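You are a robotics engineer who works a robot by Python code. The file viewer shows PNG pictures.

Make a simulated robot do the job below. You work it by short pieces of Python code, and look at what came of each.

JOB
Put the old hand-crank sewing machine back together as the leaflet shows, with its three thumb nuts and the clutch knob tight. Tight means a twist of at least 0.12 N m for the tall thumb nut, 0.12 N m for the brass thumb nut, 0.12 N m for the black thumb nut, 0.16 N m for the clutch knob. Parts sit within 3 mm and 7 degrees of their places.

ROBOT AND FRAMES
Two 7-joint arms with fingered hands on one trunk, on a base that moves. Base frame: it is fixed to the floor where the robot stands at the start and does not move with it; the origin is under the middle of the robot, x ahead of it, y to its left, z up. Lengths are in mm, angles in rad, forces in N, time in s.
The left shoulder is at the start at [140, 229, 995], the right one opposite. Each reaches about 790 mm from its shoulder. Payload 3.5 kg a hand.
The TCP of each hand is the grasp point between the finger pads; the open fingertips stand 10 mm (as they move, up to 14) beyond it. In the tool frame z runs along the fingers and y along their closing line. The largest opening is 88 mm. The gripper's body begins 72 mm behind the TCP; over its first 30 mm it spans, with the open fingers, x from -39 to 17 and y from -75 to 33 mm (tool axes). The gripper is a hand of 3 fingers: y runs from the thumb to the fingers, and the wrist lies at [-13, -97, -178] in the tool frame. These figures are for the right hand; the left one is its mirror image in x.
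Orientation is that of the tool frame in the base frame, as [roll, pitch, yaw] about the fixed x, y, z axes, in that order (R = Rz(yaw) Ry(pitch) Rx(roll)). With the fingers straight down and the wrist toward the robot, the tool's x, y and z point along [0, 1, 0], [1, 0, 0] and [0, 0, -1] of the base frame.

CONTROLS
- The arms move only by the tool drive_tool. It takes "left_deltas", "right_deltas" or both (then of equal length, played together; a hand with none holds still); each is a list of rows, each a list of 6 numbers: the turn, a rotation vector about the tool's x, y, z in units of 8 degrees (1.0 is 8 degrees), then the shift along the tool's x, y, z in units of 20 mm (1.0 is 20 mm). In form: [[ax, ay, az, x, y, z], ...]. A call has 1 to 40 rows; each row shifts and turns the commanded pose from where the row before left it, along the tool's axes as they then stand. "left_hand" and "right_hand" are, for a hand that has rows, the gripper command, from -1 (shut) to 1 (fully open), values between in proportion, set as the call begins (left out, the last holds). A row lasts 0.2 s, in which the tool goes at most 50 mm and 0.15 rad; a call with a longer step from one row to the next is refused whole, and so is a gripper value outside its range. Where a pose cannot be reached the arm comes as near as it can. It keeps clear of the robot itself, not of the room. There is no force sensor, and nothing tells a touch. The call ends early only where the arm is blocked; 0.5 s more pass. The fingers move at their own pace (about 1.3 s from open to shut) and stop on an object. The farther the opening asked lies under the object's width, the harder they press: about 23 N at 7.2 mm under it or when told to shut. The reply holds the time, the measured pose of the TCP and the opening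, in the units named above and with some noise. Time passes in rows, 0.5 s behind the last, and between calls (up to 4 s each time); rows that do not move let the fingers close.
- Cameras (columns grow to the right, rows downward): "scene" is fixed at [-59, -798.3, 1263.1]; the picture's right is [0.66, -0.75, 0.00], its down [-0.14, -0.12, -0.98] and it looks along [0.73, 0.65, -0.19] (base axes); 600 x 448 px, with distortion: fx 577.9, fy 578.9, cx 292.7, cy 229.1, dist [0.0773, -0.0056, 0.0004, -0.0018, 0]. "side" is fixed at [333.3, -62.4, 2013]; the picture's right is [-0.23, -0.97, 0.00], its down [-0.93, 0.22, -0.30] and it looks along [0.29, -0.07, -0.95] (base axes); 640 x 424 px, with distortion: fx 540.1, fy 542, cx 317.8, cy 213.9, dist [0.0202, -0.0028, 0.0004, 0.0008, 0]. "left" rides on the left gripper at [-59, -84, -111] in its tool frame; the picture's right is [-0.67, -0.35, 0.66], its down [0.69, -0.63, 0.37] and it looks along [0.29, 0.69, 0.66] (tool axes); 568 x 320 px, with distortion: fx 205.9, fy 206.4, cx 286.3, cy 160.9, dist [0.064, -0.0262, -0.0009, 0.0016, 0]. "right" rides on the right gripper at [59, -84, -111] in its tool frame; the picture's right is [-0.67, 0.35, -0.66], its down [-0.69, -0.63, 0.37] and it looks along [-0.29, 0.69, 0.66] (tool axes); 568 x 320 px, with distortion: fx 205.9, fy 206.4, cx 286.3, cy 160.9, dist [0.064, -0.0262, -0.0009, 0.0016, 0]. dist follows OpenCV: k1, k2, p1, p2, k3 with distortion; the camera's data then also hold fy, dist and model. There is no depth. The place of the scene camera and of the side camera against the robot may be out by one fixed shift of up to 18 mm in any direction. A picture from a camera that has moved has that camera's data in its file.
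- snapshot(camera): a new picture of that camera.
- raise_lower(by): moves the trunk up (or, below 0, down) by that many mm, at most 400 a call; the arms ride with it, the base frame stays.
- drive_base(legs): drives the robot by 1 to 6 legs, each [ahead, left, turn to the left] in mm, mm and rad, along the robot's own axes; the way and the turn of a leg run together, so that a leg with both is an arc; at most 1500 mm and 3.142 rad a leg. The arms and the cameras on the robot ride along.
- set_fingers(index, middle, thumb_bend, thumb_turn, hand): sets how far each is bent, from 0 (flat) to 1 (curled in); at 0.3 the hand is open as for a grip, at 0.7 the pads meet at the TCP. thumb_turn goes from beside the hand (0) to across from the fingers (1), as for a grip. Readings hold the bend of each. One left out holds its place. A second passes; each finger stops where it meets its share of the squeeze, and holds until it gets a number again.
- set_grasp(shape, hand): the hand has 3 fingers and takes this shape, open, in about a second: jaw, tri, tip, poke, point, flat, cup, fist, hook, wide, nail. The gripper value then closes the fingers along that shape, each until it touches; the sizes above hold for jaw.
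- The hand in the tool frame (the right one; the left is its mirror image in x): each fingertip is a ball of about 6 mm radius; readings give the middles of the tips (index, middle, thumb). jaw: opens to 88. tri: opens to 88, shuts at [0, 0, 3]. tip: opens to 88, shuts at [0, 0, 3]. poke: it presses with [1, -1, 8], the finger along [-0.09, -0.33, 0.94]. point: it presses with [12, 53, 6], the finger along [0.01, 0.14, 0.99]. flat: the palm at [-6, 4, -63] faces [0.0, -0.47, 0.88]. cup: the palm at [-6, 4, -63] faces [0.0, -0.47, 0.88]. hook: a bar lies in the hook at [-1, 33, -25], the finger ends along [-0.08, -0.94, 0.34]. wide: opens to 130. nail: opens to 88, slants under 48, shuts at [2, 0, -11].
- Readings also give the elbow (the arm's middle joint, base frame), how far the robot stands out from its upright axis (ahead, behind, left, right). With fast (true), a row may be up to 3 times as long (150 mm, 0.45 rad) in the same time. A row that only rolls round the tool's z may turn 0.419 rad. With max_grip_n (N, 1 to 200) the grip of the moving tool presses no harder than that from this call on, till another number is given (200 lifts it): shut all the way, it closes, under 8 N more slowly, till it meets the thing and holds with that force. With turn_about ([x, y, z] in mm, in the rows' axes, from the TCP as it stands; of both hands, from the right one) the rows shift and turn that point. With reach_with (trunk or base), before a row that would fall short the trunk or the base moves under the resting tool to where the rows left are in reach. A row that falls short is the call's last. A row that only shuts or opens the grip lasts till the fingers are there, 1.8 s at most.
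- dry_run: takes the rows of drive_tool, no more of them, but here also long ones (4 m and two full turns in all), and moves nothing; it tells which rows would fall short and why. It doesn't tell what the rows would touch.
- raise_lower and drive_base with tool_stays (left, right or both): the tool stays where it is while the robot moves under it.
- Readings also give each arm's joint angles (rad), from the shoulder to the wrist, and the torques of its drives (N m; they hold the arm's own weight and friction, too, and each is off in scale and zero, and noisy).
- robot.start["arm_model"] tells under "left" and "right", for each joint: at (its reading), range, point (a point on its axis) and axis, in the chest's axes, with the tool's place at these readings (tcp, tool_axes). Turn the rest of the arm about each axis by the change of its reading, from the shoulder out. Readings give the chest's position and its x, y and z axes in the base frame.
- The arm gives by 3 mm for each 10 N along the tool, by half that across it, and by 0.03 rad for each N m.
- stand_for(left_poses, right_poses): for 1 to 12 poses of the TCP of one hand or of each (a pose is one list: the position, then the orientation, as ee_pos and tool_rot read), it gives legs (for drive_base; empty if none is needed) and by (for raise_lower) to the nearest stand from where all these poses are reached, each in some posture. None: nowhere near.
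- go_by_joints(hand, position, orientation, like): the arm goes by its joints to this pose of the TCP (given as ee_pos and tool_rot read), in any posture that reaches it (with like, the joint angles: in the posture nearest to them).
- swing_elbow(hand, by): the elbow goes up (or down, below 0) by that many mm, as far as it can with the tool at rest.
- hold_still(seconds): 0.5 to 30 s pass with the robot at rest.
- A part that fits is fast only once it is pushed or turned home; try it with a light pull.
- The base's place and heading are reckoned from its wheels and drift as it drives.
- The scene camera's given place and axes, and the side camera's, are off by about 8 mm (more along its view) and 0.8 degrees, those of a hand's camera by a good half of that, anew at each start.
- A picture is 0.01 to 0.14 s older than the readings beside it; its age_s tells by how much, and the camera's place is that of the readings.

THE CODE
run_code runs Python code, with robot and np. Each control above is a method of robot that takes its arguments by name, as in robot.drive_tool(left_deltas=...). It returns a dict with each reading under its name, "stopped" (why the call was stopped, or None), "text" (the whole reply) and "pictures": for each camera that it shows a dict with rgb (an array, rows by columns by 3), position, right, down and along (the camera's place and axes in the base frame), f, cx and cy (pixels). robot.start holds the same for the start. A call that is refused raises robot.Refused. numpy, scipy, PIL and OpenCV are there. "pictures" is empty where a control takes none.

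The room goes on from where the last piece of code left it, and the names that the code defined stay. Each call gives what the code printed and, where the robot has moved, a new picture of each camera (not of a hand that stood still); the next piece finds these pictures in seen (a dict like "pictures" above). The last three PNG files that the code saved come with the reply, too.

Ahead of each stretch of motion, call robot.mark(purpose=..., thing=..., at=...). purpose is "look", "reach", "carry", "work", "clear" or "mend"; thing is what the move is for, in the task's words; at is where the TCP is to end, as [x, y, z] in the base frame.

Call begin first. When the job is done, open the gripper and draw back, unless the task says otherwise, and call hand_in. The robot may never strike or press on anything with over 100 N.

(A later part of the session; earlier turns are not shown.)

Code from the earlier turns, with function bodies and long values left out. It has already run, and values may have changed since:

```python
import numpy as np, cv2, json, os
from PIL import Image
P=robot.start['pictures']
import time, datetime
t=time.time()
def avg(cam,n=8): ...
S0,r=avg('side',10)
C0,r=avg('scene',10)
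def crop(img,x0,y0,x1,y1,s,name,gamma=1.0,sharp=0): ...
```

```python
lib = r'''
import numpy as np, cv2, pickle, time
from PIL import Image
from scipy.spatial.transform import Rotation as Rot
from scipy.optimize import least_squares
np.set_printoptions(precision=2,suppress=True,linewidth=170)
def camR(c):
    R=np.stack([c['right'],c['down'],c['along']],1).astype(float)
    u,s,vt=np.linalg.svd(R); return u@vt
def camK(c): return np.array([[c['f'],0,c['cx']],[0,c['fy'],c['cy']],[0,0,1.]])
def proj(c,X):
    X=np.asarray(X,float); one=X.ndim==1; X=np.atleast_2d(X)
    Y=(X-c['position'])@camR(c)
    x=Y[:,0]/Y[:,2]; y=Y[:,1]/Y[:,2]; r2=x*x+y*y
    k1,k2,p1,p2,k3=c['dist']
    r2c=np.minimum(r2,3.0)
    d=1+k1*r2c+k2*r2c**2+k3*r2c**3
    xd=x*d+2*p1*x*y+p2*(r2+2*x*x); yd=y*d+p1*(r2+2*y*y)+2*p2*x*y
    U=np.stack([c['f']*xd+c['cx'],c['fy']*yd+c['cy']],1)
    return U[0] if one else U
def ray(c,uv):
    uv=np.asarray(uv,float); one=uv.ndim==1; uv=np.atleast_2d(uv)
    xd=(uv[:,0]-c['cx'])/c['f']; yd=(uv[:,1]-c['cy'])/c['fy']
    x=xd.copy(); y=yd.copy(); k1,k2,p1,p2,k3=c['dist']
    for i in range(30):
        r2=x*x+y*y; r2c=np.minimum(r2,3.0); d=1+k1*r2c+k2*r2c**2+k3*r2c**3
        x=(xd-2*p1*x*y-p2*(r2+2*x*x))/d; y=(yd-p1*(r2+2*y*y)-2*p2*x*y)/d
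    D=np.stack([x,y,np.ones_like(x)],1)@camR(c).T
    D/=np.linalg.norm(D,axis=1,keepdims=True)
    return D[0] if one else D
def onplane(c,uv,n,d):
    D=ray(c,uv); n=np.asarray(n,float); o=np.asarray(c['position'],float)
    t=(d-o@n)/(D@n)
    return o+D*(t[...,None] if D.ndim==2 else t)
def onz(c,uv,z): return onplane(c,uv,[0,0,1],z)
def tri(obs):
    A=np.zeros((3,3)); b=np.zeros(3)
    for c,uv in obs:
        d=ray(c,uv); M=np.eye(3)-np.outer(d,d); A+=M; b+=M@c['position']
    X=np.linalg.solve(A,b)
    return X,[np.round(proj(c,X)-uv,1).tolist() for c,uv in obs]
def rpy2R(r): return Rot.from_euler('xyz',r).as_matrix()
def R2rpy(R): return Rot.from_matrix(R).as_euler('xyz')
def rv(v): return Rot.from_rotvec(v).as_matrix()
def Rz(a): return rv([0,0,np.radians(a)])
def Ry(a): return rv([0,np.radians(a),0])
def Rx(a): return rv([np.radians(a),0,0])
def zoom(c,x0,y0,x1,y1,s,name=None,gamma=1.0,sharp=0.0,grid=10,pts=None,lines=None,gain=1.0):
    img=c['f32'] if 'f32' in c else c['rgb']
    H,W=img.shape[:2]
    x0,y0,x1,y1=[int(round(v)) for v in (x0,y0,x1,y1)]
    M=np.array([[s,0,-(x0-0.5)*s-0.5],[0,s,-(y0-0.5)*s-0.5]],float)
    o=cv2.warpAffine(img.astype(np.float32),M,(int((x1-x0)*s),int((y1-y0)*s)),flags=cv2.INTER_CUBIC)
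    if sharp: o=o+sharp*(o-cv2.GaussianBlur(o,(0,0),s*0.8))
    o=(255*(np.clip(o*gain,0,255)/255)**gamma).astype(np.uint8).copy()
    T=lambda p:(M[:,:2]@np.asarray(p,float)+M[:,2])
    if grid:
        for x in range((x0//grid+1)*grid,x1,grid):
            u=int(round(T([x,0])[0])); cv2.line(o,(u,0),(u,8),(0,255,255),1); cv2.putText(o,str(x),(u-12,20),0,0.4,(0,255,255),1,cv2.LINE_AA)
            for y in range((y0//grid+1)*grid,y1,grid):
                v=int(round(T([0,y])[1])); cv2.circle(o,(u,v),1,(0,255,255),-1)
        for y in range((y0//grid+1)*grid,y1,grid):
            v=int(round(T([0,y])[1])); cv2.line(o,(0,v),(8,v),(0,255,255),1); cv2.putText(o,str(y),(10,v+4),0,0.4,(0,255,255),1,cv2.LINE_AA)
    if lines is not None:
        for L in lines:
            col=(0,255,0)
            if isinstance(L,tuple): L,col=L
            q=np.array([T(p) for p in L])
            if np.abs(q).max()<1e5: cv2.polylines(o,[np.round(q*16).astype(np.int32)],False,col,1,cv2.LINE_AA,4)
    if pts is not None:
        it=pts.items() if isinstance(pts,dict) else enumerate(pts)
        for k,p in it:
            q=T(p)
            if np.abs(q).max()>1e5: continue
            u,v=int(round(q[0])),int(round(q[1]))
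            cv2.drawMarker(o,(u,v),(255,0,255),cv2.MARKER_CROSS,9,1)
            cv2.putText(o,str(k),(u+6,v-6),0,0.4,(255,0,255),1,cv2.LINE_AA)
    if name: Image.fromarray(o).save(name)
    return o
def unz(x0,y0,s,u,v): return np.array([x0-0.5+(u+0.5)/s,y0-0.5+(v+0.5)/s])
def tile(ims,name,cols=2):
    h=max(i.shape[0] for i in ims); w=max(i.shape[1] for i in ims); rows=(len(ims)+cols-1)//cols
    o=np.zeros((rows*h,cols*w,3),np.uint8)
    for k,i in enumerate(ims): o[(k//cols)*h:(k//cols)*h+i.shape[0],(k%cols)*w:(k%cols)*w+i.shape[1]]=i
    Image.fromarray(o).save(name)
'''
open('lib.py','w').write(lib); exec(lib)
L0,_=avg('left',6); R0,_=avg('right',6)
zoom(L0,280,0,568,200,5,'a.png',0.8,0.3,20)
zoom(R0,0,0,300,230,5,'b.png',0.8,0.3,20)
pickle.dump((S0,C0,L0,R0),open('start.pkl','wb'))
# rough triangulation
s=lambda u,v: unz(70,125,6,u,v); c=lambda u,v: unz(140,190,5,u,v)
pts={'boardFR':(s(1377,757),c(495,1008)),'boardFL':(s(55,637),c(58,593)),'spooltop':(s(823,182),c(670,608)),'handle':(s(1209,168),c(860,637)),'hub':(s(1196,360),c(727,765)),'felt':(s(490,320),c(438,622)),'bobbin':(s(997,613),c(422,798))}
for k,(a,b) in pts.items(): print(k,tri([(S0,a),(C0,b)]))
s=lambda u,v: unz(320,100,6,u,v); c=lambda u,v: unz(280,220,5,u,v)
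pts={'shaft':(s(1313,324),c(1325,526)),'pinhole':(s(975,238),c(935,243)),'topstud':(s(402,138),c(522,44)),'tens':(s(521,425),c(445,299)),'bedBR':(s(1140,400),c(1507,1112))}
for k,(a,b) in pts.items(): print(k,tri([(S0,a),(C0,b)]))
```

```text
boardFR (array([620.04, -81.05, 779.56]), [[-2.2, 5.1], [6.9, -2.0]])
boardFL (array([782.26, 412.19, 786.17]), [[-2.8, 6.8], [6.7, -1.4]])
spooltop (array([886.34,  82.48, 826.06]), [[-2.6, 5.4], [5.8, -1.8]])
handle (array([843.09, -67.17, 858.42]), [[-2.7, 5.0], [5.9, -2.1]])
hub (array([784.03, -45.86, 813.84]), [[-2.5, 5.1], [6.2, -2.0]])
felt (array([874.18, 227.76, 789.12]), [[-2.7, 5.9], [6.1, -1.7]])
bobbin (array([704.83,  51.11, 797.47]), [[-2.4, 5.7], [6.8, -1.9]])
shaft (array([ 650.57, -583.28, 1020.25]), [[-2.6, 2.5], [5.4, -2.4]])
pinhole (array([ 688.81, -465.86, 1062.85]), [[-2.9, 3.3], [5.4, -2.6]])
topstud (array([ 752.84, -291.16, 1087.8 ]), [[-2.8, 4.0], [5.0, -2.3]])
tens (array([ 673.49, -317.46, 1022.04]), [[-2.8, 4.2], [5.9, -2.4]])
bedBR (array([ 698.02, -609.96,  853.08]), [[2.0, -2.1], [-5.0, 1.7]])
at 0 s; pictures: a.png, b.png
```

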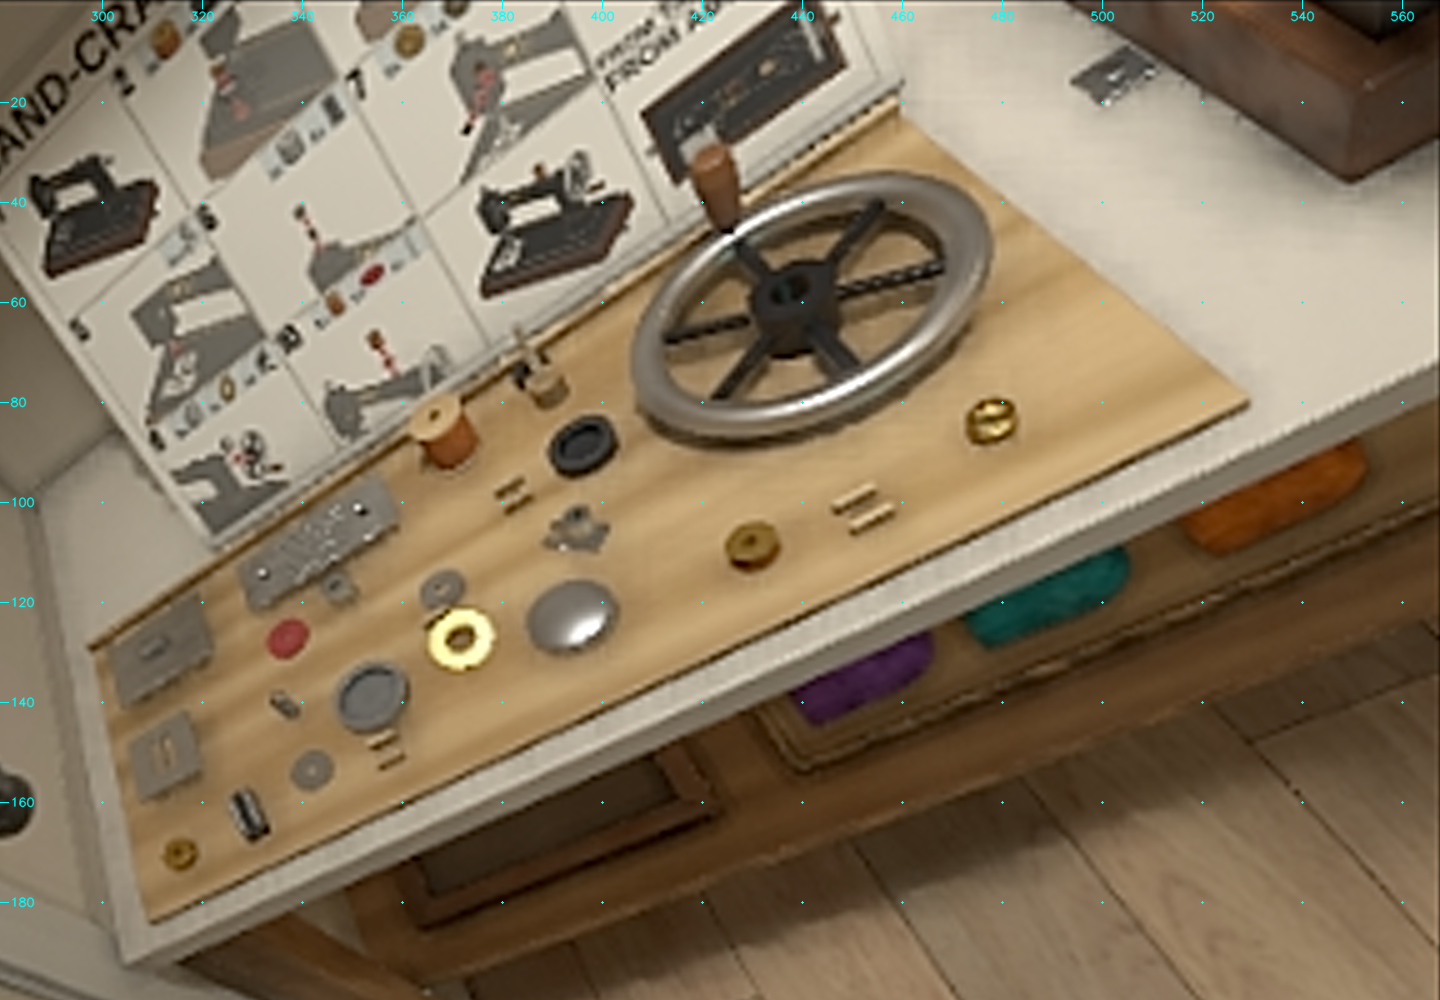

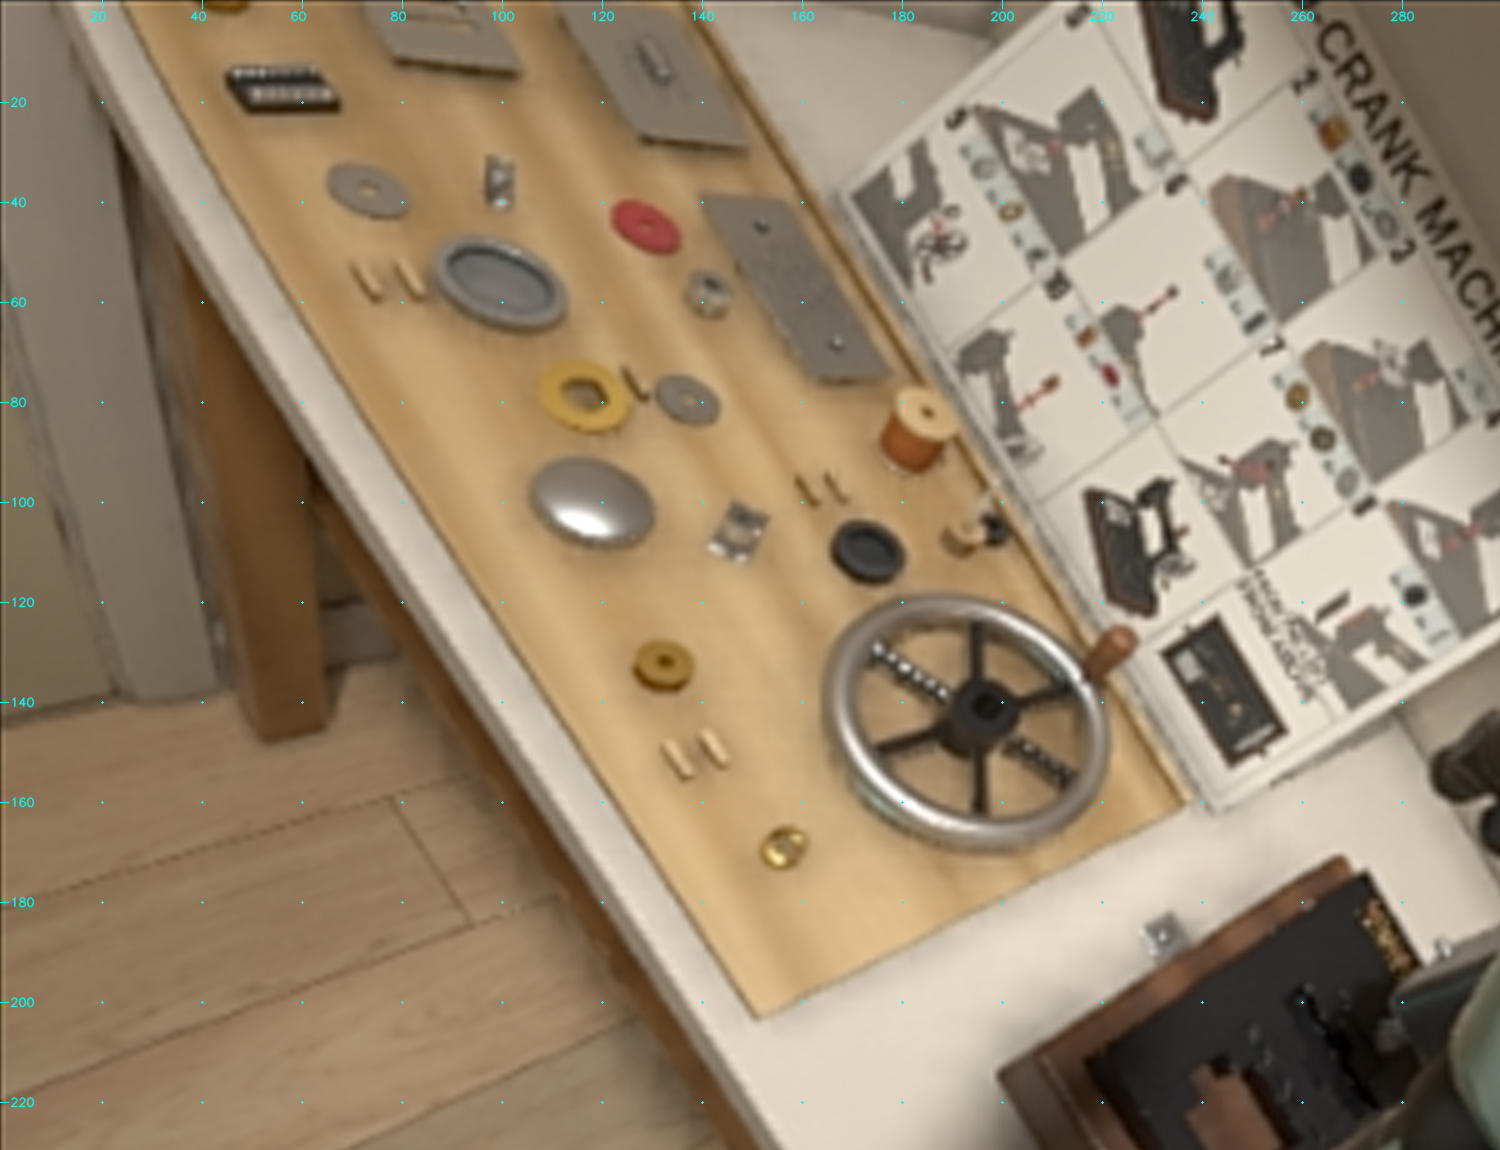

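```python
s=lambda u,v: unz(70,125,6,u,v); c=lambda u,v: unz(140,190,5,u,v); l=lambda u,v: unz(280,0,5,u,v); r_=lambda u,v: unz(0,0,5,u,v)
s2=lambda u,v: unz(320,100,6,u,v); c2=lambda u,v: unz(280,220,5,u,v)
OB={
'boardFR':dict(L=l(1249,403),R=r_(760,1017),S=s(1377,755),C=c(495,1003)),
'boardFL':dict(L=l(150,920),S=s(55,637),C=c(58,592)),
'spool':dict(L=l(433,417),R=r_(927,412),S=s(823,182),C=c(670,608)),
'hub':dict(L=l(787,291),R=r_(987,706),S=s(1196,360),C=c(727,765)),
'felt':dict(L=l(288,637),R=r_(646,227),S=s(490,320),C=c(438,622)),
'bobbin':dict(L=l(752,541),R=r_(665,661),S=s(997,613),C=c(422,798)),
'discA':dict(L=l(313,770),R=r_(369,190),S=s(409,553),C=c(234,649)),
'discB':dict(L=l(443,589),R=r_(688,400),S=s(709,411),C=c(462,692)),
'washer':dict(L=l(461,639),R=r_(586,396),S=s(685,505),C=c(380,692)),
'riv1':dict(L=l(263,572),R=r_(761,227),S=s(510,191)),
'riv2':dict(L=l(361,510),R=r_(837,343),S=s(683,207)),
'bnut':dict(L=l(179,852),S=s(155,557),C=c(142,587)),
'race':dict(L=l(372,694),R=r_(500,279),S=s(541,500),C=c(320,658)),
'case':dict(L=l(583,441),R=r_(868,548),S=s(951,344)),
'shaft':dict(S=s2(1313,324),C=c2(1325,526)),'pinhole':dict(S=s2(975,238),C=c2(935,243)),'topstud':dict(S=s2(402,138),C=c2(522,44)),'tens':dict(S=s2(521,425),C=c2(445,299)),
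'plinthFL':dict(R=r_(999,1072),C=c2(62,782)),'bedFL':dict(R=r_(1084,1060),C=c2(122,714)),
'bedBL':dict(R=r_(1365,872),S=s2(165,207)),'plinthBL':dict(R=r_(1342,854),S=s2(126,200)),
'bracket':dict(R=r_(1162,935),S=s2(66,474),L=l(1115,74)),
}
cams0=dict(L=L0,R=R0,S=S0,C=C0)
def adj(c,p):
    q=dict(c); R=rv(p[3:6])@camR(c); q['position']=c['position']+p[:3]; q['right'],q['down'],q['along']=R.T; return q
names=list(OB); X0=np.array([tri([(cams0[k],v) for k,v in OB[n].items()])[0] for n in names])
sig=dict(L=(3,0.3),R=(3,0.3),S=(12,0.6),C=(12,0.6))
def res(x):
    o=[];cs={}
    for i,k in enumerate('LRSC'):
        p=x[6*i:6*i+6]; cs[k]=adj(cams0[k],p); o+=list(p[:3]/sig[k][0])+list(np.degrees(p[3:])/sig[k][1])
    X=x[24:].reshape(-1,3)
    for n,P in zip(names,X):
        for k,v in OB[n].items(): o+=list((proj(cs[k],P)-v)/0.35)
    z=lambda n:X[names.index(n),2]
    o+=[(z('boardFR')-z('boardFL'))/0.3,(z('discA')-z('discB'))/0.3,(z('riv1')-z('riv2'))/0.3,(z('bedFL')-z('bedBL'))/0.5,(z('plinthFL')-z('plinthBL'))/0.5]
    return np.array(o)
sol=least_squares(res,np.r_[np.zeros(24),X0.ravel()],loss='soft_l1',x_scale=np.r_[np.tile([1,1,1,.002,.002,.002],4),np.ones(X0.size)])
x=sol.x
cs={k:adj(cams0[k],x[6*i:6*i+6]) for i,k in enumerate('LRSC')}
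for i,k in enumerate('LRSC'): print(k,x[6*i:6*i+3],np.degrees(x[6*i+3:6*i+6]))
W0=dict(zip(names,x[24:].reshape(-1,3)))
for n in names: print(n,W0[n],{k:np.round(proj(cs[k],W0[n])-v,1).tolist() for k,v in OB[n].items()})
d=W0['boardFL']-W0['boardFR']; print(np.degrees(np.arctan2(d[1],d[0]))-90,np.linalg.norm(d))
d=W0['bedBL']-W0['bedFL']; print(np.degrees(np.arctan2(d[1],d[0])),np.linalg.norm(d))
d=W0['pinhole']-W0['shaft']; print(np.degrees(np.arctan2(d[1],d[0]))-90,np.linalg.norm(d))
```

```text
L [ 9.07  0.91 -3.78] [0.23 0.32 0.27]
R [-2.14 -2.53  3.91] [0.02 0.14 0.52]
S [-21.83  10.85   0.15] [-0.12 -0.03 -0.22]
C [-8.89 13.32 -0.63] [-0.39 -0.16 -1.06]
boardFR [610.64 -81.68 778.96] {'L': [-0.1, -0.3], 'R': [-0.7, 0.1], 'S': [-0.1, -0.0], 'C': [0.2, -0.0]}
boardFL [780.9  412.99 778.98] {'L': [0.1, 0.2], 'S': [0.0, -0.2], 'C': [-0.1, 0.1]}
spool [881.63  81.34 819.4 ] {'L': [0.2, -0.2], 'R': [-0.2, 0.0], 'S': [-0.2, -0.2], 'C': [-0.0, 0.1]}
hub [776.76 -47.46 809.75] {'L': [0.5, 0.3], 'R': [-0.5, 0.1], 'S': [-0.2, -0.4], 'C': [0.5, -0.3]}
felt [871.01 227.19 782.03] {'L': [0.1, 0.1], 'R': [0.1, 0.0], 'S': [-0.1, -0.0], 'C': [-0.0, -0.1]}
bobbin [697.21  50.05 793.32] {'L': [-0.2, -0.0], 'R': [-0.1, 0.2], 'S': [0.1, 0.2], 'C': [0.2, -0.1]}
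discA [780.08 272.03 782.11] {'L': [-0.4, -0.1], 'R': [-0.1, -0.1], 'S': [0.3, 0.1], 'C': [0.1, -0.0]}
discB [811.6  147.14 782.14] {'L': [0.0, 0.1], 'R': [-0.1, -0.0], 'S': [0.1, -0.1], 'C': [0.1, 0.0]}
washer [772.34 161.71 788.9 ] {'L': [0.0, -0.3], 'R': [-0.0, -0.2], 'S': [0.1, -0.2], 'C': [-0.6, 0.4]}
riv1 [920.8  208.74 790.39] {'L': [0.4, 0.2], 'R': [0.3, -0.7], 'S': [0.1, 0.1]}
riv2 [897.68 141.47 790.4 ] {'L': [0.1, 0.1], 'R': [-0.0, 0.0], 'S': [0.0, -0.1]}
bnut [800.45 368.78 786.53] {'L': [-0.1, -0.1], 'S': [-0.0, 0.2], 'C': [0.1, 0.0]}
race [786.51 217.34 789.14] {'L': [-0.5, 0.0], 'R': [0.2, 0.3], 'S': [-0.1, 0.4], 'C': [-0.0, -0.2]}
case [811.4   46.71 793.72] {'L': [-0.1, -0.0], 'R': [0.2, 0.0], 'S': [-0.1, 0.2]}
shaft [ 631.59 -583.26 1020.68] {'S': [0.0, -0.1], 'C': [-0.0, 0.0]}
pinhole [ 671.98 -466.83 1061.16] {'S': [-0.1, 0.2], 'C': [0.1, -0.1]}
topstud [ 739.89 -292.87 1083.86] {'S': [0.1, -0.2], 'C': [-0.2, 0.1]}
tens [ 659.4  -318.53 1019.37] {'S': [-0.1, 0.2], 'C': [0.1, -0.1]}
plinthFL [ 644.43 -177.35  823.32] {'R': [6.2, -0.0], 'C': [-0.5, 0.1]}
bedFL [ 657.11 -193.51  848.52] {'R': [3.2, -0.1], 'C': [-0.4, 0.1]}
bedBL [ 841.47 -254.65  848.56] {'R': [-0.1, 0.1], 'S': [0.0, -0.1]}
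plinthBL [ 859.83 -244.69  823.37] {'R': [-0.4, 0.1], 'S': [0.1, -0.2]}
bracket [ 767.17 -197.78  776.  ] {'R': [0.3, -0.2], 'S': [0.1, 0.4], 'L': [-0.1, 0.0]}
-18.99259156162516 523.1490233994786
-18.347687664982235 194.22642340767763
-19.129373756356742 129.71236472466293
at 0 s; pictures: none, as the robot has not moved
```

```python
TH=-19.0
RT=Rz(TH)
def toT(X): return np.asarray(X,float)@RT
def frT(X): return np.asarray(X,float)@RT.T
for n in names: print(n,toT(W0[n]))
zoom(S0,0,0,640,424,2.4,'a.png',0.7,0.3,40)
zoom(C0,0,0,600,448,2.4,'b.png',0.7,0.3,40)
tile([zoom(L0,0,0,568,320,2,None,0.7,0.3,40),zoom(R0,0,0,568,320,2,None,0.7,0.3,40)],'c.png',1)
```

```text
boardFR [603.96 121.57 778.96]
boardFL [603.9  644.72 778.98]
spool [807.11 363.94 819.4 ]
hub [749.89 208.01 809.75]
felt [749.59 498.39 782.03]
bobbin [642.93 274.31 793.32]
discA [649.02 511.18 782.11]
discB [719.48 403.36 782.14]
washer [677.61 404.35 788.9 ]
riv1 [802.68 497.15 790.39]
riv2 [802.71 426.02 790.4 ]
bnut [636.78 609.29 786.53]
race [672.9  461.56 789.14]
case [751.98 308.33 793.72]
shaft [ 787.07 -345.85 1020.68]
pinhole [ 787.35 -222.62 1061.16]
topstud [ 794.92  -36.03 1083.86]
tens [ 727.18  -86.5  1019.37]
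plinthFL [667.06  42.12 823.32]
bedFL [684.31  30.97 848.52]
bedBL [878.53  33.18 848.56]
plinthBL [892.64  48.57 823.37]
bracket [789.76  62.76 776.  ]
at 0 s; pictures: a.png, b.png, c.png
```

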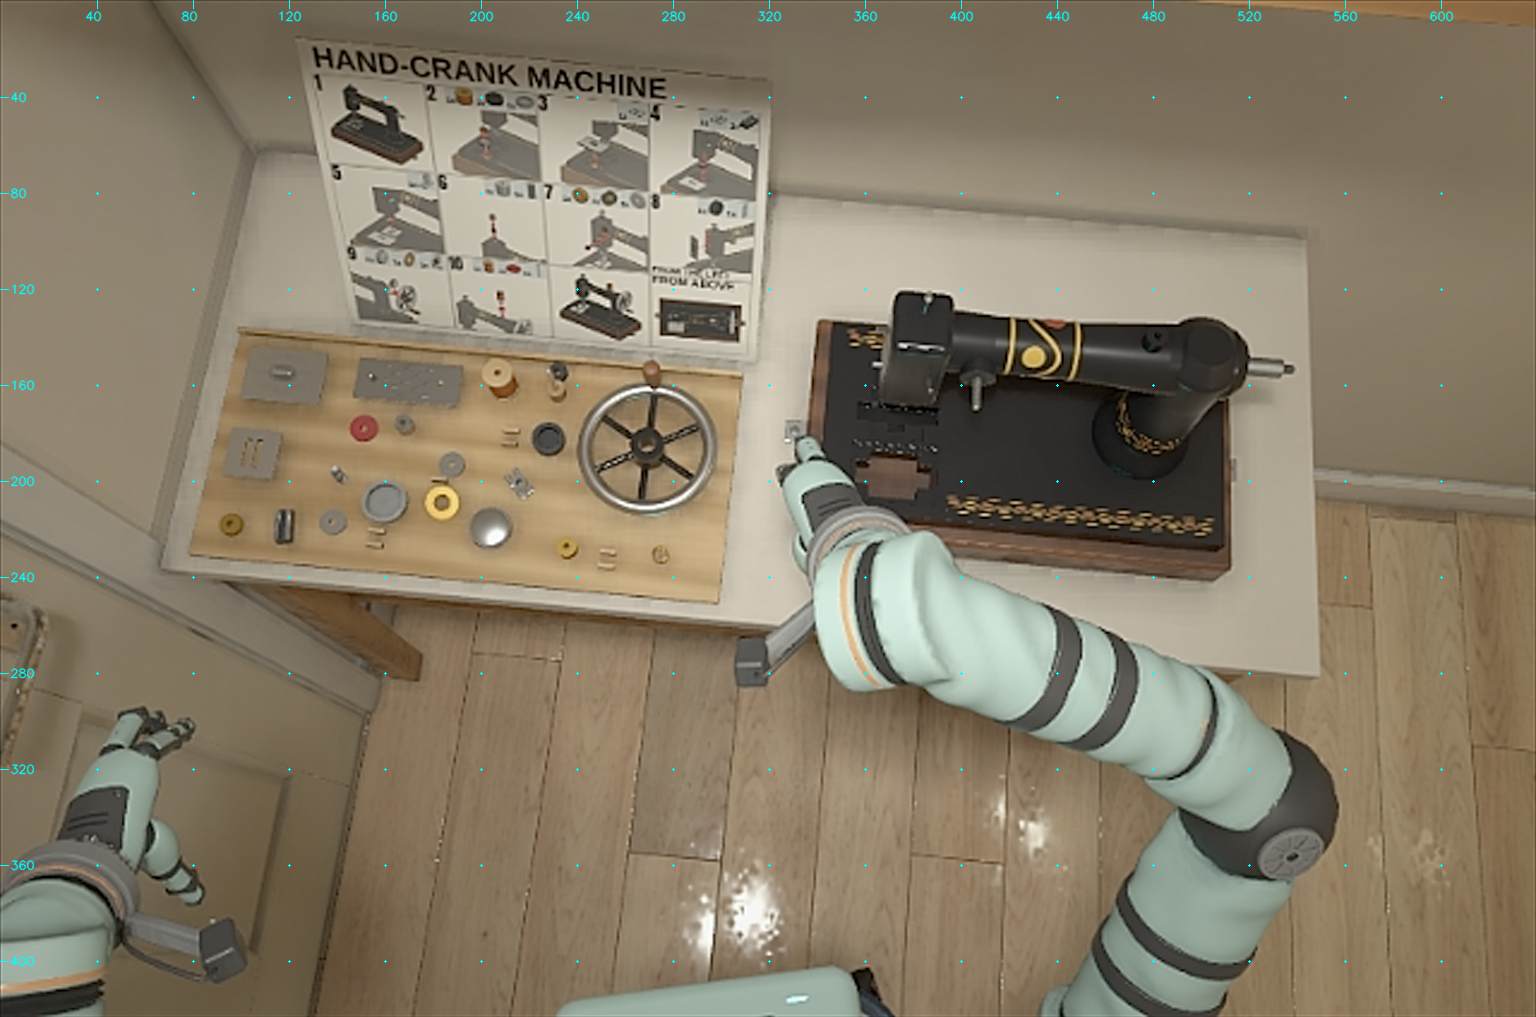

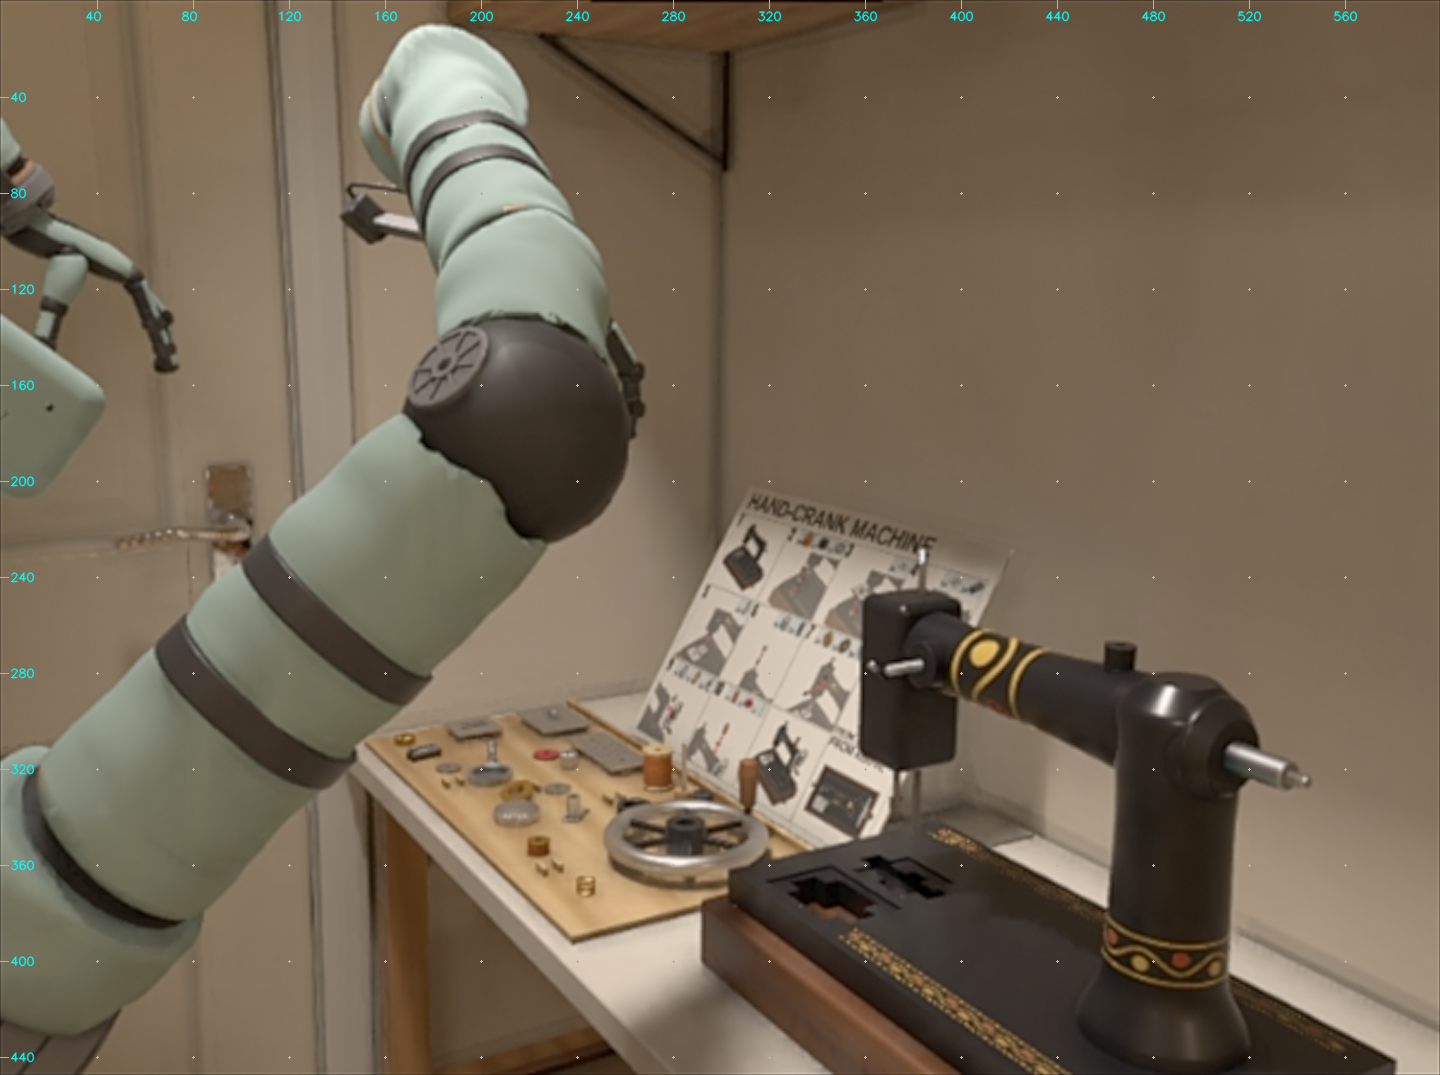

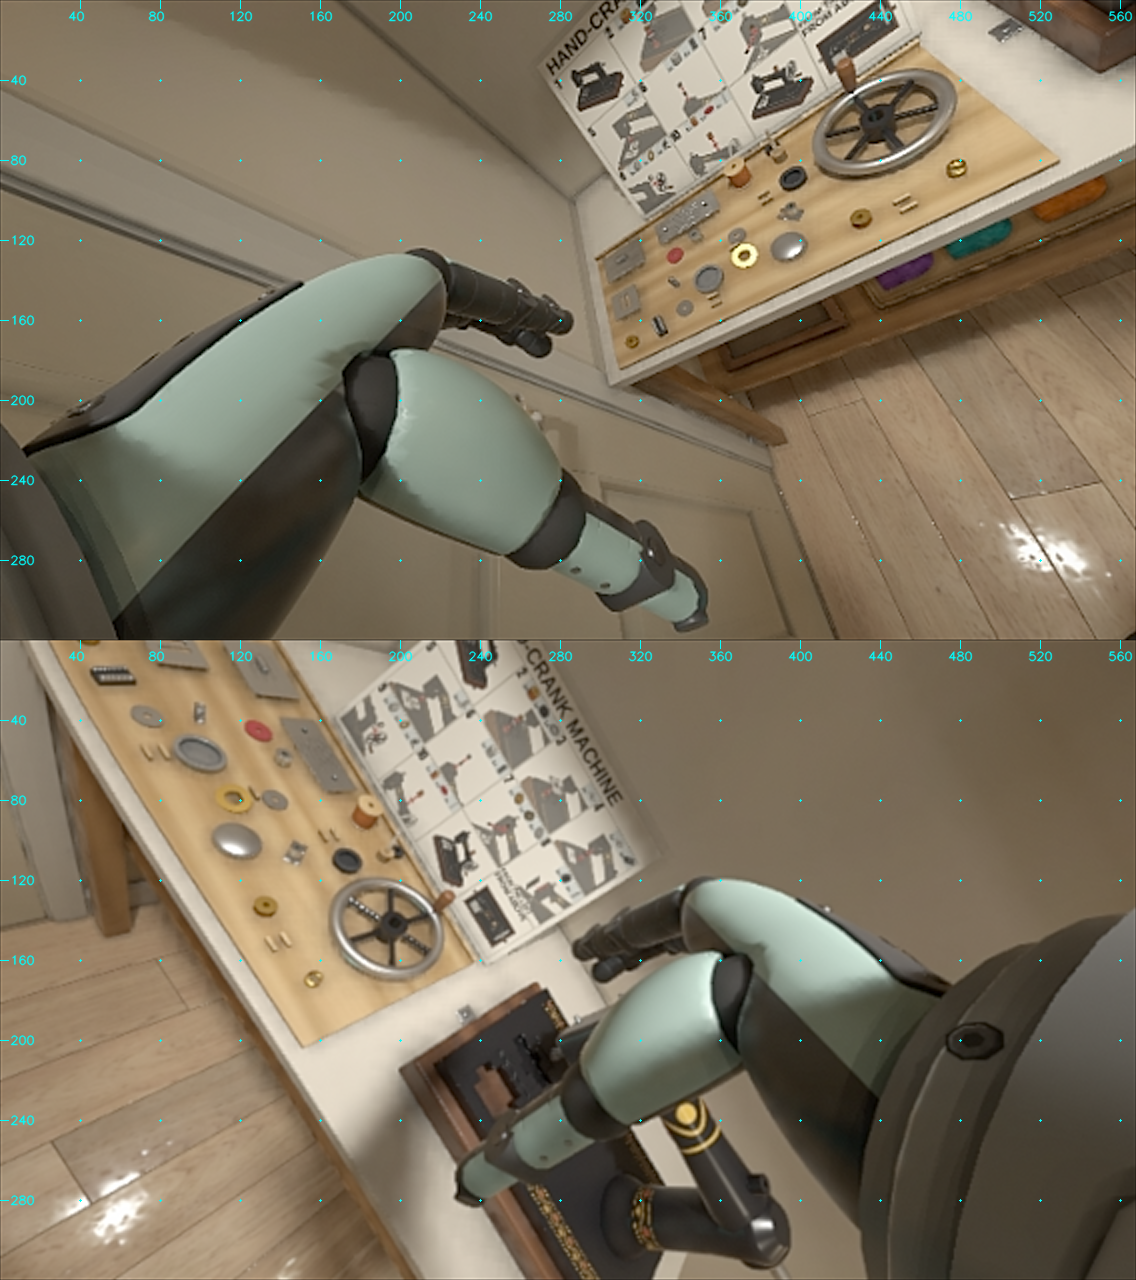

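```python
S1,C1=cs['S'],cs['C']
a=lambda u,v: unz(0,0,2.4,u,v)
U=RT[:,0];V=RT[:,1]
for n,p in dict(tFL=a(161,567),tBL=a(257,152),tBR=a(1306,238),tFR=a(1319,676)).items(): print(n,toT(onz(S1,p,776)))
for n,p in dict(leg=a(420,680),wallfloor=a(368,716),wf2=a(315,1010),backfloor=a(1450,522)).items(): print(n,toT(onz(S1,p,0)))
print('leafTL',toT(tri([(S1,a(298,38)),(C1,a(753,487))])[0]),'leafTR',toT(tri([(S1,a(772,80)),(C1,a(1013,551))])[0]))
print('leafBL',toT(onz(S1,a(353,333),778)),toT(onz(S1,a(757,362),778)))
X,e=tri([(S1,a(14,625)),(C1,a(228,500))]);print('handle',toT(X),e)
print('handle tip', toT(onplane(C1,a(120,545),V,620)),toT(onplane(C1,a(235,530),V,620)))
for n,p in dict(brtop=a(727,52),brbot=a(727,168),shelfb=a(880,10)).items(): print(n,toT(onplane(C1,p,U,1050)))
print('brk front',toT(onplane(C1,a(540,35),V,640)),toT(onplane(C1,a(470,28),V,660)))
print('shelf edge', [toT(onz(S1,a(1530,25),z)) for z in (1450,1500)], [toT(onz(S1,a(1200,2),z)) for z in (1450,1500)])
print('head',tri([(S1,a(835,968)),(C1,a(100,395))]))
AM=robot.start['arm_model']
st=robot.start
def fk(side,q,chest_p,chest_R,full=False):
    m=AM[side]; R=np.eye(3); t=np.zeros(3); pts=[];axs=[]
    for i in range(7):
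        p=R@np.array(m['point'][i])+t; ax=R@np.array(m['axis'][i]); ax=ax/np.linalg.norm(ax)
        pts.append(p); axs.append(ax)
        Q=rv(ax*(q[i]-m['at'][i])); R=Q@R; t=Q@(t-p)+p
    tcp=R@np.array(m['tcp'])+t; A=R@np.array(m['tool_axes']).T
    P=chest_R@tcp+chest_p; A=chest_R@A
    if full: return P,A,np.array(pts)@chest_R.T+chest_p,np.array(axs)@chest_R.T
    return P,A
cp=np.array(st['chest position']); cR=np.array(st['chest axes']).T
for sd in ('left','right'):
    P,A,pts,axs=fk(sd,st[sd+'_joint angles'],cp,cR,True)
    print(P,R2rpy(A),st[sd+'_ee_pos']); print(pts); print((pts-P)@A); print(axs@A)
```

```text
tFL [588.97 671.1  776.  ]
tBL [1057.5   674.27  776.  ]
tBR [1058.07 -461.9   776.  ]
tFR [ 585.88 -459.32  776.  ]
leg [621.19 616.35   0.  ]
wallfloor [558.61 686.69   0.  ]
wf2 [134.36 684.29  -0.  ]
backfloor [1030.17 -998.74    0.  ]
leafTL [1017.94  530.16 1037.58] leafTR [1013.94  108.17 1037.59]
leafBL [853.86 529.94 778.  ] [860.59 107.78 778.  ]
handle [ 475.81  633.96 1047.95] [[0.6, -1.2], [-1.1, 0.1]]
handle tip [ 377.85  620.   1014.77] [ 480.14  620.   1020.37]
brtop [1050.    645.53 1512.83]
brbot [1050.    643.16 1388.39]
shelfb [1050.    366.11 1514.31]
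brk front [ 819.54  640.   1508.79] [ 750.99  660.   1511.54]
shelf edge [array([ 783.77, -298.09, 1450.  ]), array([ 741.82, -266.95, 1500.  ])] [array([ 783.41, -131.16, 1450.  ]), array([ 741.49, -114.84, 1500.  ])]
head (array([ 277.27,  -88.31, 1201.99]), [[0.1, -0.4], [-0.5, -0.0]])
[ 461.06  273.93 1199.8 ] [3.14 0.   1.57] [466.2, 274.0, 1197.8]
[[ 118.7   172.59  964.47]
 [ 140.65  229.    994.22]
 [ 175.21  300.08 1037.92]
 [ 265.32  448.54 1160.86]
 [ 304.55  411.63 1240.28]
 [ 363.31  286.82 1377.16]
 [ 396.68  286.76 1333.45]]
[[-101.33 -343.48  233.72]
 [ -44.94 -321.42  204.03]
 [  26.13 -286.68  160.44]
 [ 174.53 -196.03   37.82]
 [ 137.58 -156.38  -41.37]
 [  12.69  -96.87 -177.86]
 [  12.69  -63.72 -133.98]]
[[-0.96 -0.11  0.28]
 [-0.14 -0.65 -0.75]
 [-0.79 -0.39  0.48]
 [-0.12  0.86  0.49]
 [ 0.64 -0.31  0.7 ]
 [ 0.2  -0.97  0.11]
 [-0.   -0.6  -0.8 ]]
[ 543.89 -143.3  1176.63] [ 3.14 -0.    1.57] [549.7, -141.9, 1173.4]
[[ 118.72 -173.41  964.42]
 [ 139.21 -229.49  995.67]
 [ 187.71 -276.74 1055.51]
 [ 311.28 -362.36 1206.03]
 [ 364.08 -308.59 1265.4 ]
 [ 446.11 -156.33 1354.04]
 [ 479.45 -156.2  1310.25]]
[[ -30.74 -426.13  210.24]
 [ -86.76 -405.47  178.97]
 [-133.87 -356.66  119.26]
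 [-219.13 -232.35  -30.88]
 [-165.22 -179.31  -89.9 ]
 [ -12.75  -96.97 -177.89]
 [ -12.68  -63.83 -133.95]]
[[-0.95  0.11 -0.28]
 [-0.11  0.72  0.68]
 [-0.52  0.54 -0.66]
 [ 0.04 -0.76 -0.65]
 [ 0.78  0.42 -0.45]
 [ 0.85  0.16  0.51]
 [ 0.    0.6   0.8 ]]
at 0 s; pictures: none, as the robot has not moved
```

```python
ps=[robot.snapshot(camera='left')['pictures']['left'] for i in range(5)]
print(np.array([p['position'] for p in ps])); print(np.array([p['along'] for p in ps])*1000)
lib2=r'''
def tool(psi=0,ax=0,ay=0):
    # table frame: fingers down, tool y at yaw psi; then turn about tool y by ay, about tool x by ax
    R=Rz(psi)@np.array([[0,1,0],[1,0,0],[0,0,-1.]]).T
    return R@Ry(ay)@Rx(ax)
def frame(z,y):
    z=np.array(z,float); z/=np.linalg.norm(z); y=np.array(y,float); y-=z*(y@z); y/=np.linalg.norm(y)
    return np.stack([np.cross(y,z),y,z],1)
def _rod(a,t):
    K=np.array([[0,-a[2],a[1]],[a[2],0,-a[0]],[-a[1],a[0],0]]); return np.eye(3)+np.sin(t)*K+(1-np.cos(t))*(K@K)
_AMn={s:dict(at=np.array(AM[s]['at']),pt=np.array(AM[s]['point']),ax=np.array(AM[s]['axis'])/np.linalg.norm(AM[s]['axis'],axis=1,keepdims=True),tcp=np.array(AM[s]['tcp']),A=np.array(AM[s]['tool_axes']).T,rng=np.array(AM[s]['range'])) for s in AM}
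def fk(side,q,cp,cR):
    m=_AMn[side]; R=cR.copy(); t=cp.copy(); pts=np.zeros((7,3)); axs=np.zeros((7,3))
    for i in range(7):
        p=R@m['pt'][i]+t; ax=R@m['ax'][i]; pts[i]=p; axs[i]=ax
        Q=_rod(ax,q[i]-m['at'][i]); R=Q@R; t=Q@(t-p)+p
    return R@m['tcp']+t,R@m['A'],pts,axs
def jac(P,pts,axs): return np.vstack([np.cross(axs,P-pts).T,axs.T])
def _log(R):
    w=np.array([R[2,1]-R[1,2],R[0,2]-R[2,0],R[1,0]-R[0,1]])/2; s=np.linalg.norm(w); c=(np.trace(R)-1)/2
    if s<1e-6: return w if c>0 else Rot.from_matrix(R).as_rotvec()
    return w/s*np.arctan2(s,c)
def ik(side,P,R,cp,cR,q0,it=60,center=0.0):
    q=np.array(q0,float); rg=_AMn[side]['rng']
    for k in range(it):
        p,A,pts,axs=fk(side,q,cp,cR); e=np.r_[(P-p)/250,_log(R@A.T)]
        J=jac(p,pts,axs); J[:3]/=250
        if np.linalg.norm(e)<1e-3 and (center==0 or k>it//2): break
        n=np.linalg.norm(e); e=e*min(1,0.5/n) if n>0 else e
        w=np.ones(7)
        for rep in range(2):
            Jw=J*w; Ji=Jw.T@np.linalg.inv(Jw@Jw.T+2e-3*np.eye(6)); dq=w*(Ji@e)
            if center and k<it*0.7:
                x=(q-rg.mean(1))/(rg[:,1]-rg[:,0])*2; g=-center*x**5; dq=dq+w*(g-Ji@(Jw@g))
            hit=((q+dq>rg[:,1]-0.03)&(dq>0))|((q+dq<rg[:,0]+0.03)&(dq<0))
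            if not hit.any(): break
            w[hit]=0.02
        q=np.clip(q+dq,rg[:,0]+0.03,rg[:,1]-0.03)
    p,A,pts,axs=fk(side,q,cp,cR)
    return q,np.linalg.norm(P-p),np.degrees(np.linalg.norm(_log(R@A.T))),pts
'''
open('lib2.py','w').write(lib2); exec(lib2)
keyL={
'race pick':([673,461,785],tool(-20)),'case pick':([752,308,788],tool(-30)),'bobbin':([643,274,788],tool(-30)),
'well':([720,-40,835],tool(-90)),'slide pick':([800,590,795],tool(0)),'slide put':([720,-40,860],tool(0)),
'dog pick+90':([640,557,785],tool(90,0,-40)),'dog put+90':([780,-36,845],tool(90,0,-40)),'dog put-90':([780,-36,845],tool(-90,0,45)),
'np pick+90':([715,597,785],tool(90,0,-40)),'np pick away':([715,597,785],tool(90,0,45)),
'top 0':([795,-36,1075],tool(0)),'top -90':([795,-36,1075],tool(-90)),'top -150':([795,-36,1075],tool(-150)),'top 40':([795,-36,1075],tool(40)),
'tens y up':([735,-86,1020],frame([1,0,0],[0,0,1])),'tens y dn':([735,-86,1020],frame([1,0,0],[0,0,-1])),'tens y r':([735,-86,1020],frame([1,0,0],[0,-1,0])),
'face y dn':([785,0,1000],frame([0,-1,0],[0,0,-1])),'face y u':([785,0,1000],frame([0,-1,0],[1,0,0])),'face y up':([785,0,1000],frame([0,-1,0],[0,0,1])),
'pin':([787,-222,1090],tool(-60)),'pin h':([787,-222,1090],tool(-40,45)),
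}
print(tool(90,0,-40),tool(-90,0,45),tool(0,45))
rng=np.random.default_rng(0)
def study(side,key,ub,vb,h,yaw=0):
    cRt=Rz(yaw)@cR; cpt=np.array([ub,vb,0])+Rz(yaw)@np.array([86,0,977+h])
    for n,(P,R) in key.items():
        best=None
        for q0 in ([1.3,0.8,-0.6,1.3,1.5,-1.5,1.0],[1.3,0.8,-0.6,1.3,-1,1.5,-1.0],[1.3,0.8,-0.6,1.3,0.,-1.5,0],[1.3,0.8,-0.6,1.3,0,1.5,0]):
            q,e,ea,pts=ik(side,np.array(P,float),R,cpt,cRt,q0,60,0.3)
            rg=_AMn[side]['rng']; m=np.minimum(q-rg[:,0],rg[:,1]-q).min(); sc=-e-ea+min(m,0.5)
            if best is None or sc>best[0]: best=(sc,q,e,ea,pts,m)
        _,q,e,ea,pts,m=best
        print(f'{n:14s} e={e:5.1f} {ea:4.1f} m={m:.2f}',q,'elb',pts[3].round(),'wr',pts[5].round(),'d',round(np.linalg.norm(pts[5]-pts[1])))
study('left',keyL,240,20,130)
```

```text
[[ 381.4  216.7 1307.8]
 [ 381.4  216.7 1307.8]
 [ 381.4  216.7 1307.8]
 [ 381.4  216.7 1307.8]
 [ 381.4  216.7 1307.8]]
[[ 693.7  284.3 -661.7]
 [ 693.7  284.3 -661.7]
 [ 693.7  284.3 -661.7]
 [ 693.7  284.3 -661.7]
 [ 693.7  284.3 -661.7]]
[[-0.77  0.    0.64]
 [ 0.    1.   -0.  ]
 [-0.64  0.   -0.77]] [[ 0.71  0.    0.71]
 [ 0.   -1.    0.  ]
 [ 0.71  0.   -0.71]] [[ 0.    0.71 -0.71]
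 [ 1.    0.    0.  ]
 [ 0.   -0.71 -0.71]]
race pick      e=  0.0  0.0 m=0.48 [ 0.03  0.73  0.54  2.03  1.56 -1.57  0.08] elb [313. 472. 883.] wr [586. 506. 963.] d 359
case pick      e=  0.0  0.0 m=0.44 [ 0.49  1.3  -0.36  2.07  1.3  -1.01  0.54] elb [445. 536. 998.] wr [674. 367. 966.] d 348
bobbin         e=  0.1  0.0 m=0.06 [ 0.09  1.13 -0.09  2.45  1.11 -1.23  0.7 ] elb [356. 530. 957.] wr [566. 333. 966.] d 253
well           e=  0.0  0.0 m=0.72 [ 1.31  0.55 -0.91  1.79  1.65 -1.42  0.15] elb [638. 322. 954.] wr [ 733.   57. 1013.] d 412
slide pick     e=  0.0  0.0 m=1.16 [ 0.5   0.88  0.48  1.35  1.36 -1.5   0.08] elb [448. 487. 910.] wr [703. 603. 973.] d 494
slide put      e=  0.1  0.0 m=0.44 [ 2.37  0.39 -1.96  1.96 -2.42  1.37 -1.28] elb [ 661.  189. 1223.] wr [ 623.  -27. 1038.] d 375
dog pick+90    e=  0.0  0.0 m=0.29 [-0.05  0.28  0.63  2.22  0.45 -1.38  1.89] elb [261. 361. 826.] wr [516. 460. 913.] d 313
dog put+90     e=  0.0  0.0 m=0.36 [ 2.33 -0.04 -2.1   1.37 -2.14  1.88 -0.13] elb [ 628.   78. 1166.] wr [ 656. -133.  973.] d 491
dog put-90     e=  0.0  0.0 m=0.50 [ 1.24  0.6  -1.05  2.01  0.71 -1.22  0.13] elb [623. 342. 938.] wr [663.  61. 980.] d 363
np pick+90     e=  0.0  0.0 m=0.55 [ 0.35  0.22  0.83  1.96  0.39 -1.39  1.56] elb [382. 338. 801.] wr [591. 500. 913.] d 375
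np pick away   e=  0.0  0.0 m=0.66 [ 1.45  0.26  1.65  1.   -1.54 -1.6   0.98] elb [651. 281. 963.] wr [832. 500. 920.] d 543
top 0          e=  0.0  0.0 m=0.64 [ 2.32  0.64 -1.38  1.67  1.94 -1.87  2.13] elb [ 660.  261. 1243.] wr [ 698.  -23. 1253.] d 438
top -90        e=  0.0  0.0 m=0.67 [ 1.81  0.52 -0.66  1.4   2.2  -1.88  0.27] elb [ 687.  273. 1101.] wr [ 808.   61. 1253.] d 486
top -150       e=  0.0  0.0 m=0.56 [ 2.3   0.36 -1.57  0.64 -1.36  2.31  0.57] elb [ 664.  179. 1209.] wr [ 885.    2. 1253.] d 575
top 40         e=  0.0  0.0 m=0.33 [ 2.63  0.41 -1.79  1.37 -2.02  1.98 -1.75] elb [ 615.  178. 1301.] wr [ 713.  -88. 1253.] d 491
tens y up      e=  0.0  0.0 m=0.46 [ 1.01  0.06 -1.15  1.78 -1.08 -1.67  1.79] elb [548. 205. 851.] wr [557. -73. 923.] d 414
tens y dn      e=  0.0  0.0 m=0.58 [ 2.39  0.28 -1.59  1.9   1.74 -2.01 -0.29] elb [ 648.  150. 1227.] wr [ 557.  -99. 1117.] d 389
tens y r       e=  0.0  0.0 m=0.28 [ 1.06  0.2  -0.94  2.23  0.03 -1.43 -0.32] elb [576. 245. 868.] wr [ 557.   11. 1033.] d 311
face y dn      e=  0.0  0.0 m=0.65 [ 1.51  1.02 -0.98  1.87 -1.5   1.01 -0.83] elb [ 630.  426. 1065.] wr [ 772.  178. 1097.] d 396
face y u       e=  0.0  0.0 m=0.41 [ 0.72  0.38 -0.3   2.1   1.02 -0.78  1.58] elb [504. 334. 832.] wr [688. 178. 987.] d 343
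face y up      e=  0.0  0.0 m=1.01 [ 1.07  0.66 -0.79  1.5  -0.1   1.08  0.7 ] elb [590. 377. 917.] wr [798. 178. 903.] d 468
pin            e=  0.0  0.0 m=0.51 [ 2.18  0.11 -0.93  0.94  1.8  -1.54  0.71] elb [ 652.  121. 1171.] wr [ 749. -132. 1268.] d 550
pin h          e= 66.6 12.0 m=0.03 [ 2.48 -0.37  1.53  0.23 -0.15 -2.31  0.91] elb [ 579.   32. 1198.] wr [ 770. -168. 1275.] d 590
at 0 s; pictures: none, as the robot has not moved
```

```python
robot.mark(purpose='reach',thing='the parts on the board (take the stand at the table)',at=[750,170,1200])
r=robot.raise_lower(by=190,tool_stays='both')
print(r['text'])
```

```text
clock: 3.5
left_ee_pos: [466.7, 276.5, 1196.5]
left_tool_rot: [-3.138, 0.002, 1.57]
left_width: 88.0
left_shape: jaw
left_bend: [0.3, 0.3, 0.3, 0.97]
left_fingertips: [[-5.4, 49.1, 1.4], [9.0, 50.5, 3.3], [-0.2, -50.1, 0.6]]
left_joint angles: [1.7, 1.578, -1.077, 2.049, 2.03, -1.672, 1.428]
left_joint torques: [8.69, 2.43, 5.43, -2.04, -0.19, 0.02, 0.01]
left_elbow: [180.3, 494.6, 1300.9]
right_ee_pos: [549.9, -142.7, 1172.4]
right_tool_rot: [-3.138, 0.0, 1.572]
right_width: 87.4
right_shape: jaw
right_bend: [0.3, 0.3, 0.3, 0.97]
right_fingertips: [[4.5, 49.2, 2.3], [-9.2, 50.0, 3.4], [0.0, -50.0, 1.3]]
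right_joint angles: [2.004, 1.1, -1.499, 1.745, -2.138, 1.508, -2.447]
right_joint torques: [14.87, 2.64, 6.47, -2.38, -0.4, -0.05, -0.09]
right_elbow: [284.5, -390.9, 1340.9]
trunk travel left (down, up): [-265.0, 190.0]
robot x, y, heading: [-0.1, -1.2, 0.005]
stands out: [613.0, 265.0, 564.0, 459.0]
chest position: [3.5, 1.1, 1185.6]
chest axes: [[0.9948, -0.0001, -0.1023], [0.0, 1.0, -0.0005], [0.1023, 0.0005, 0.9948]]
at 4 s; pictures: scene, side
```

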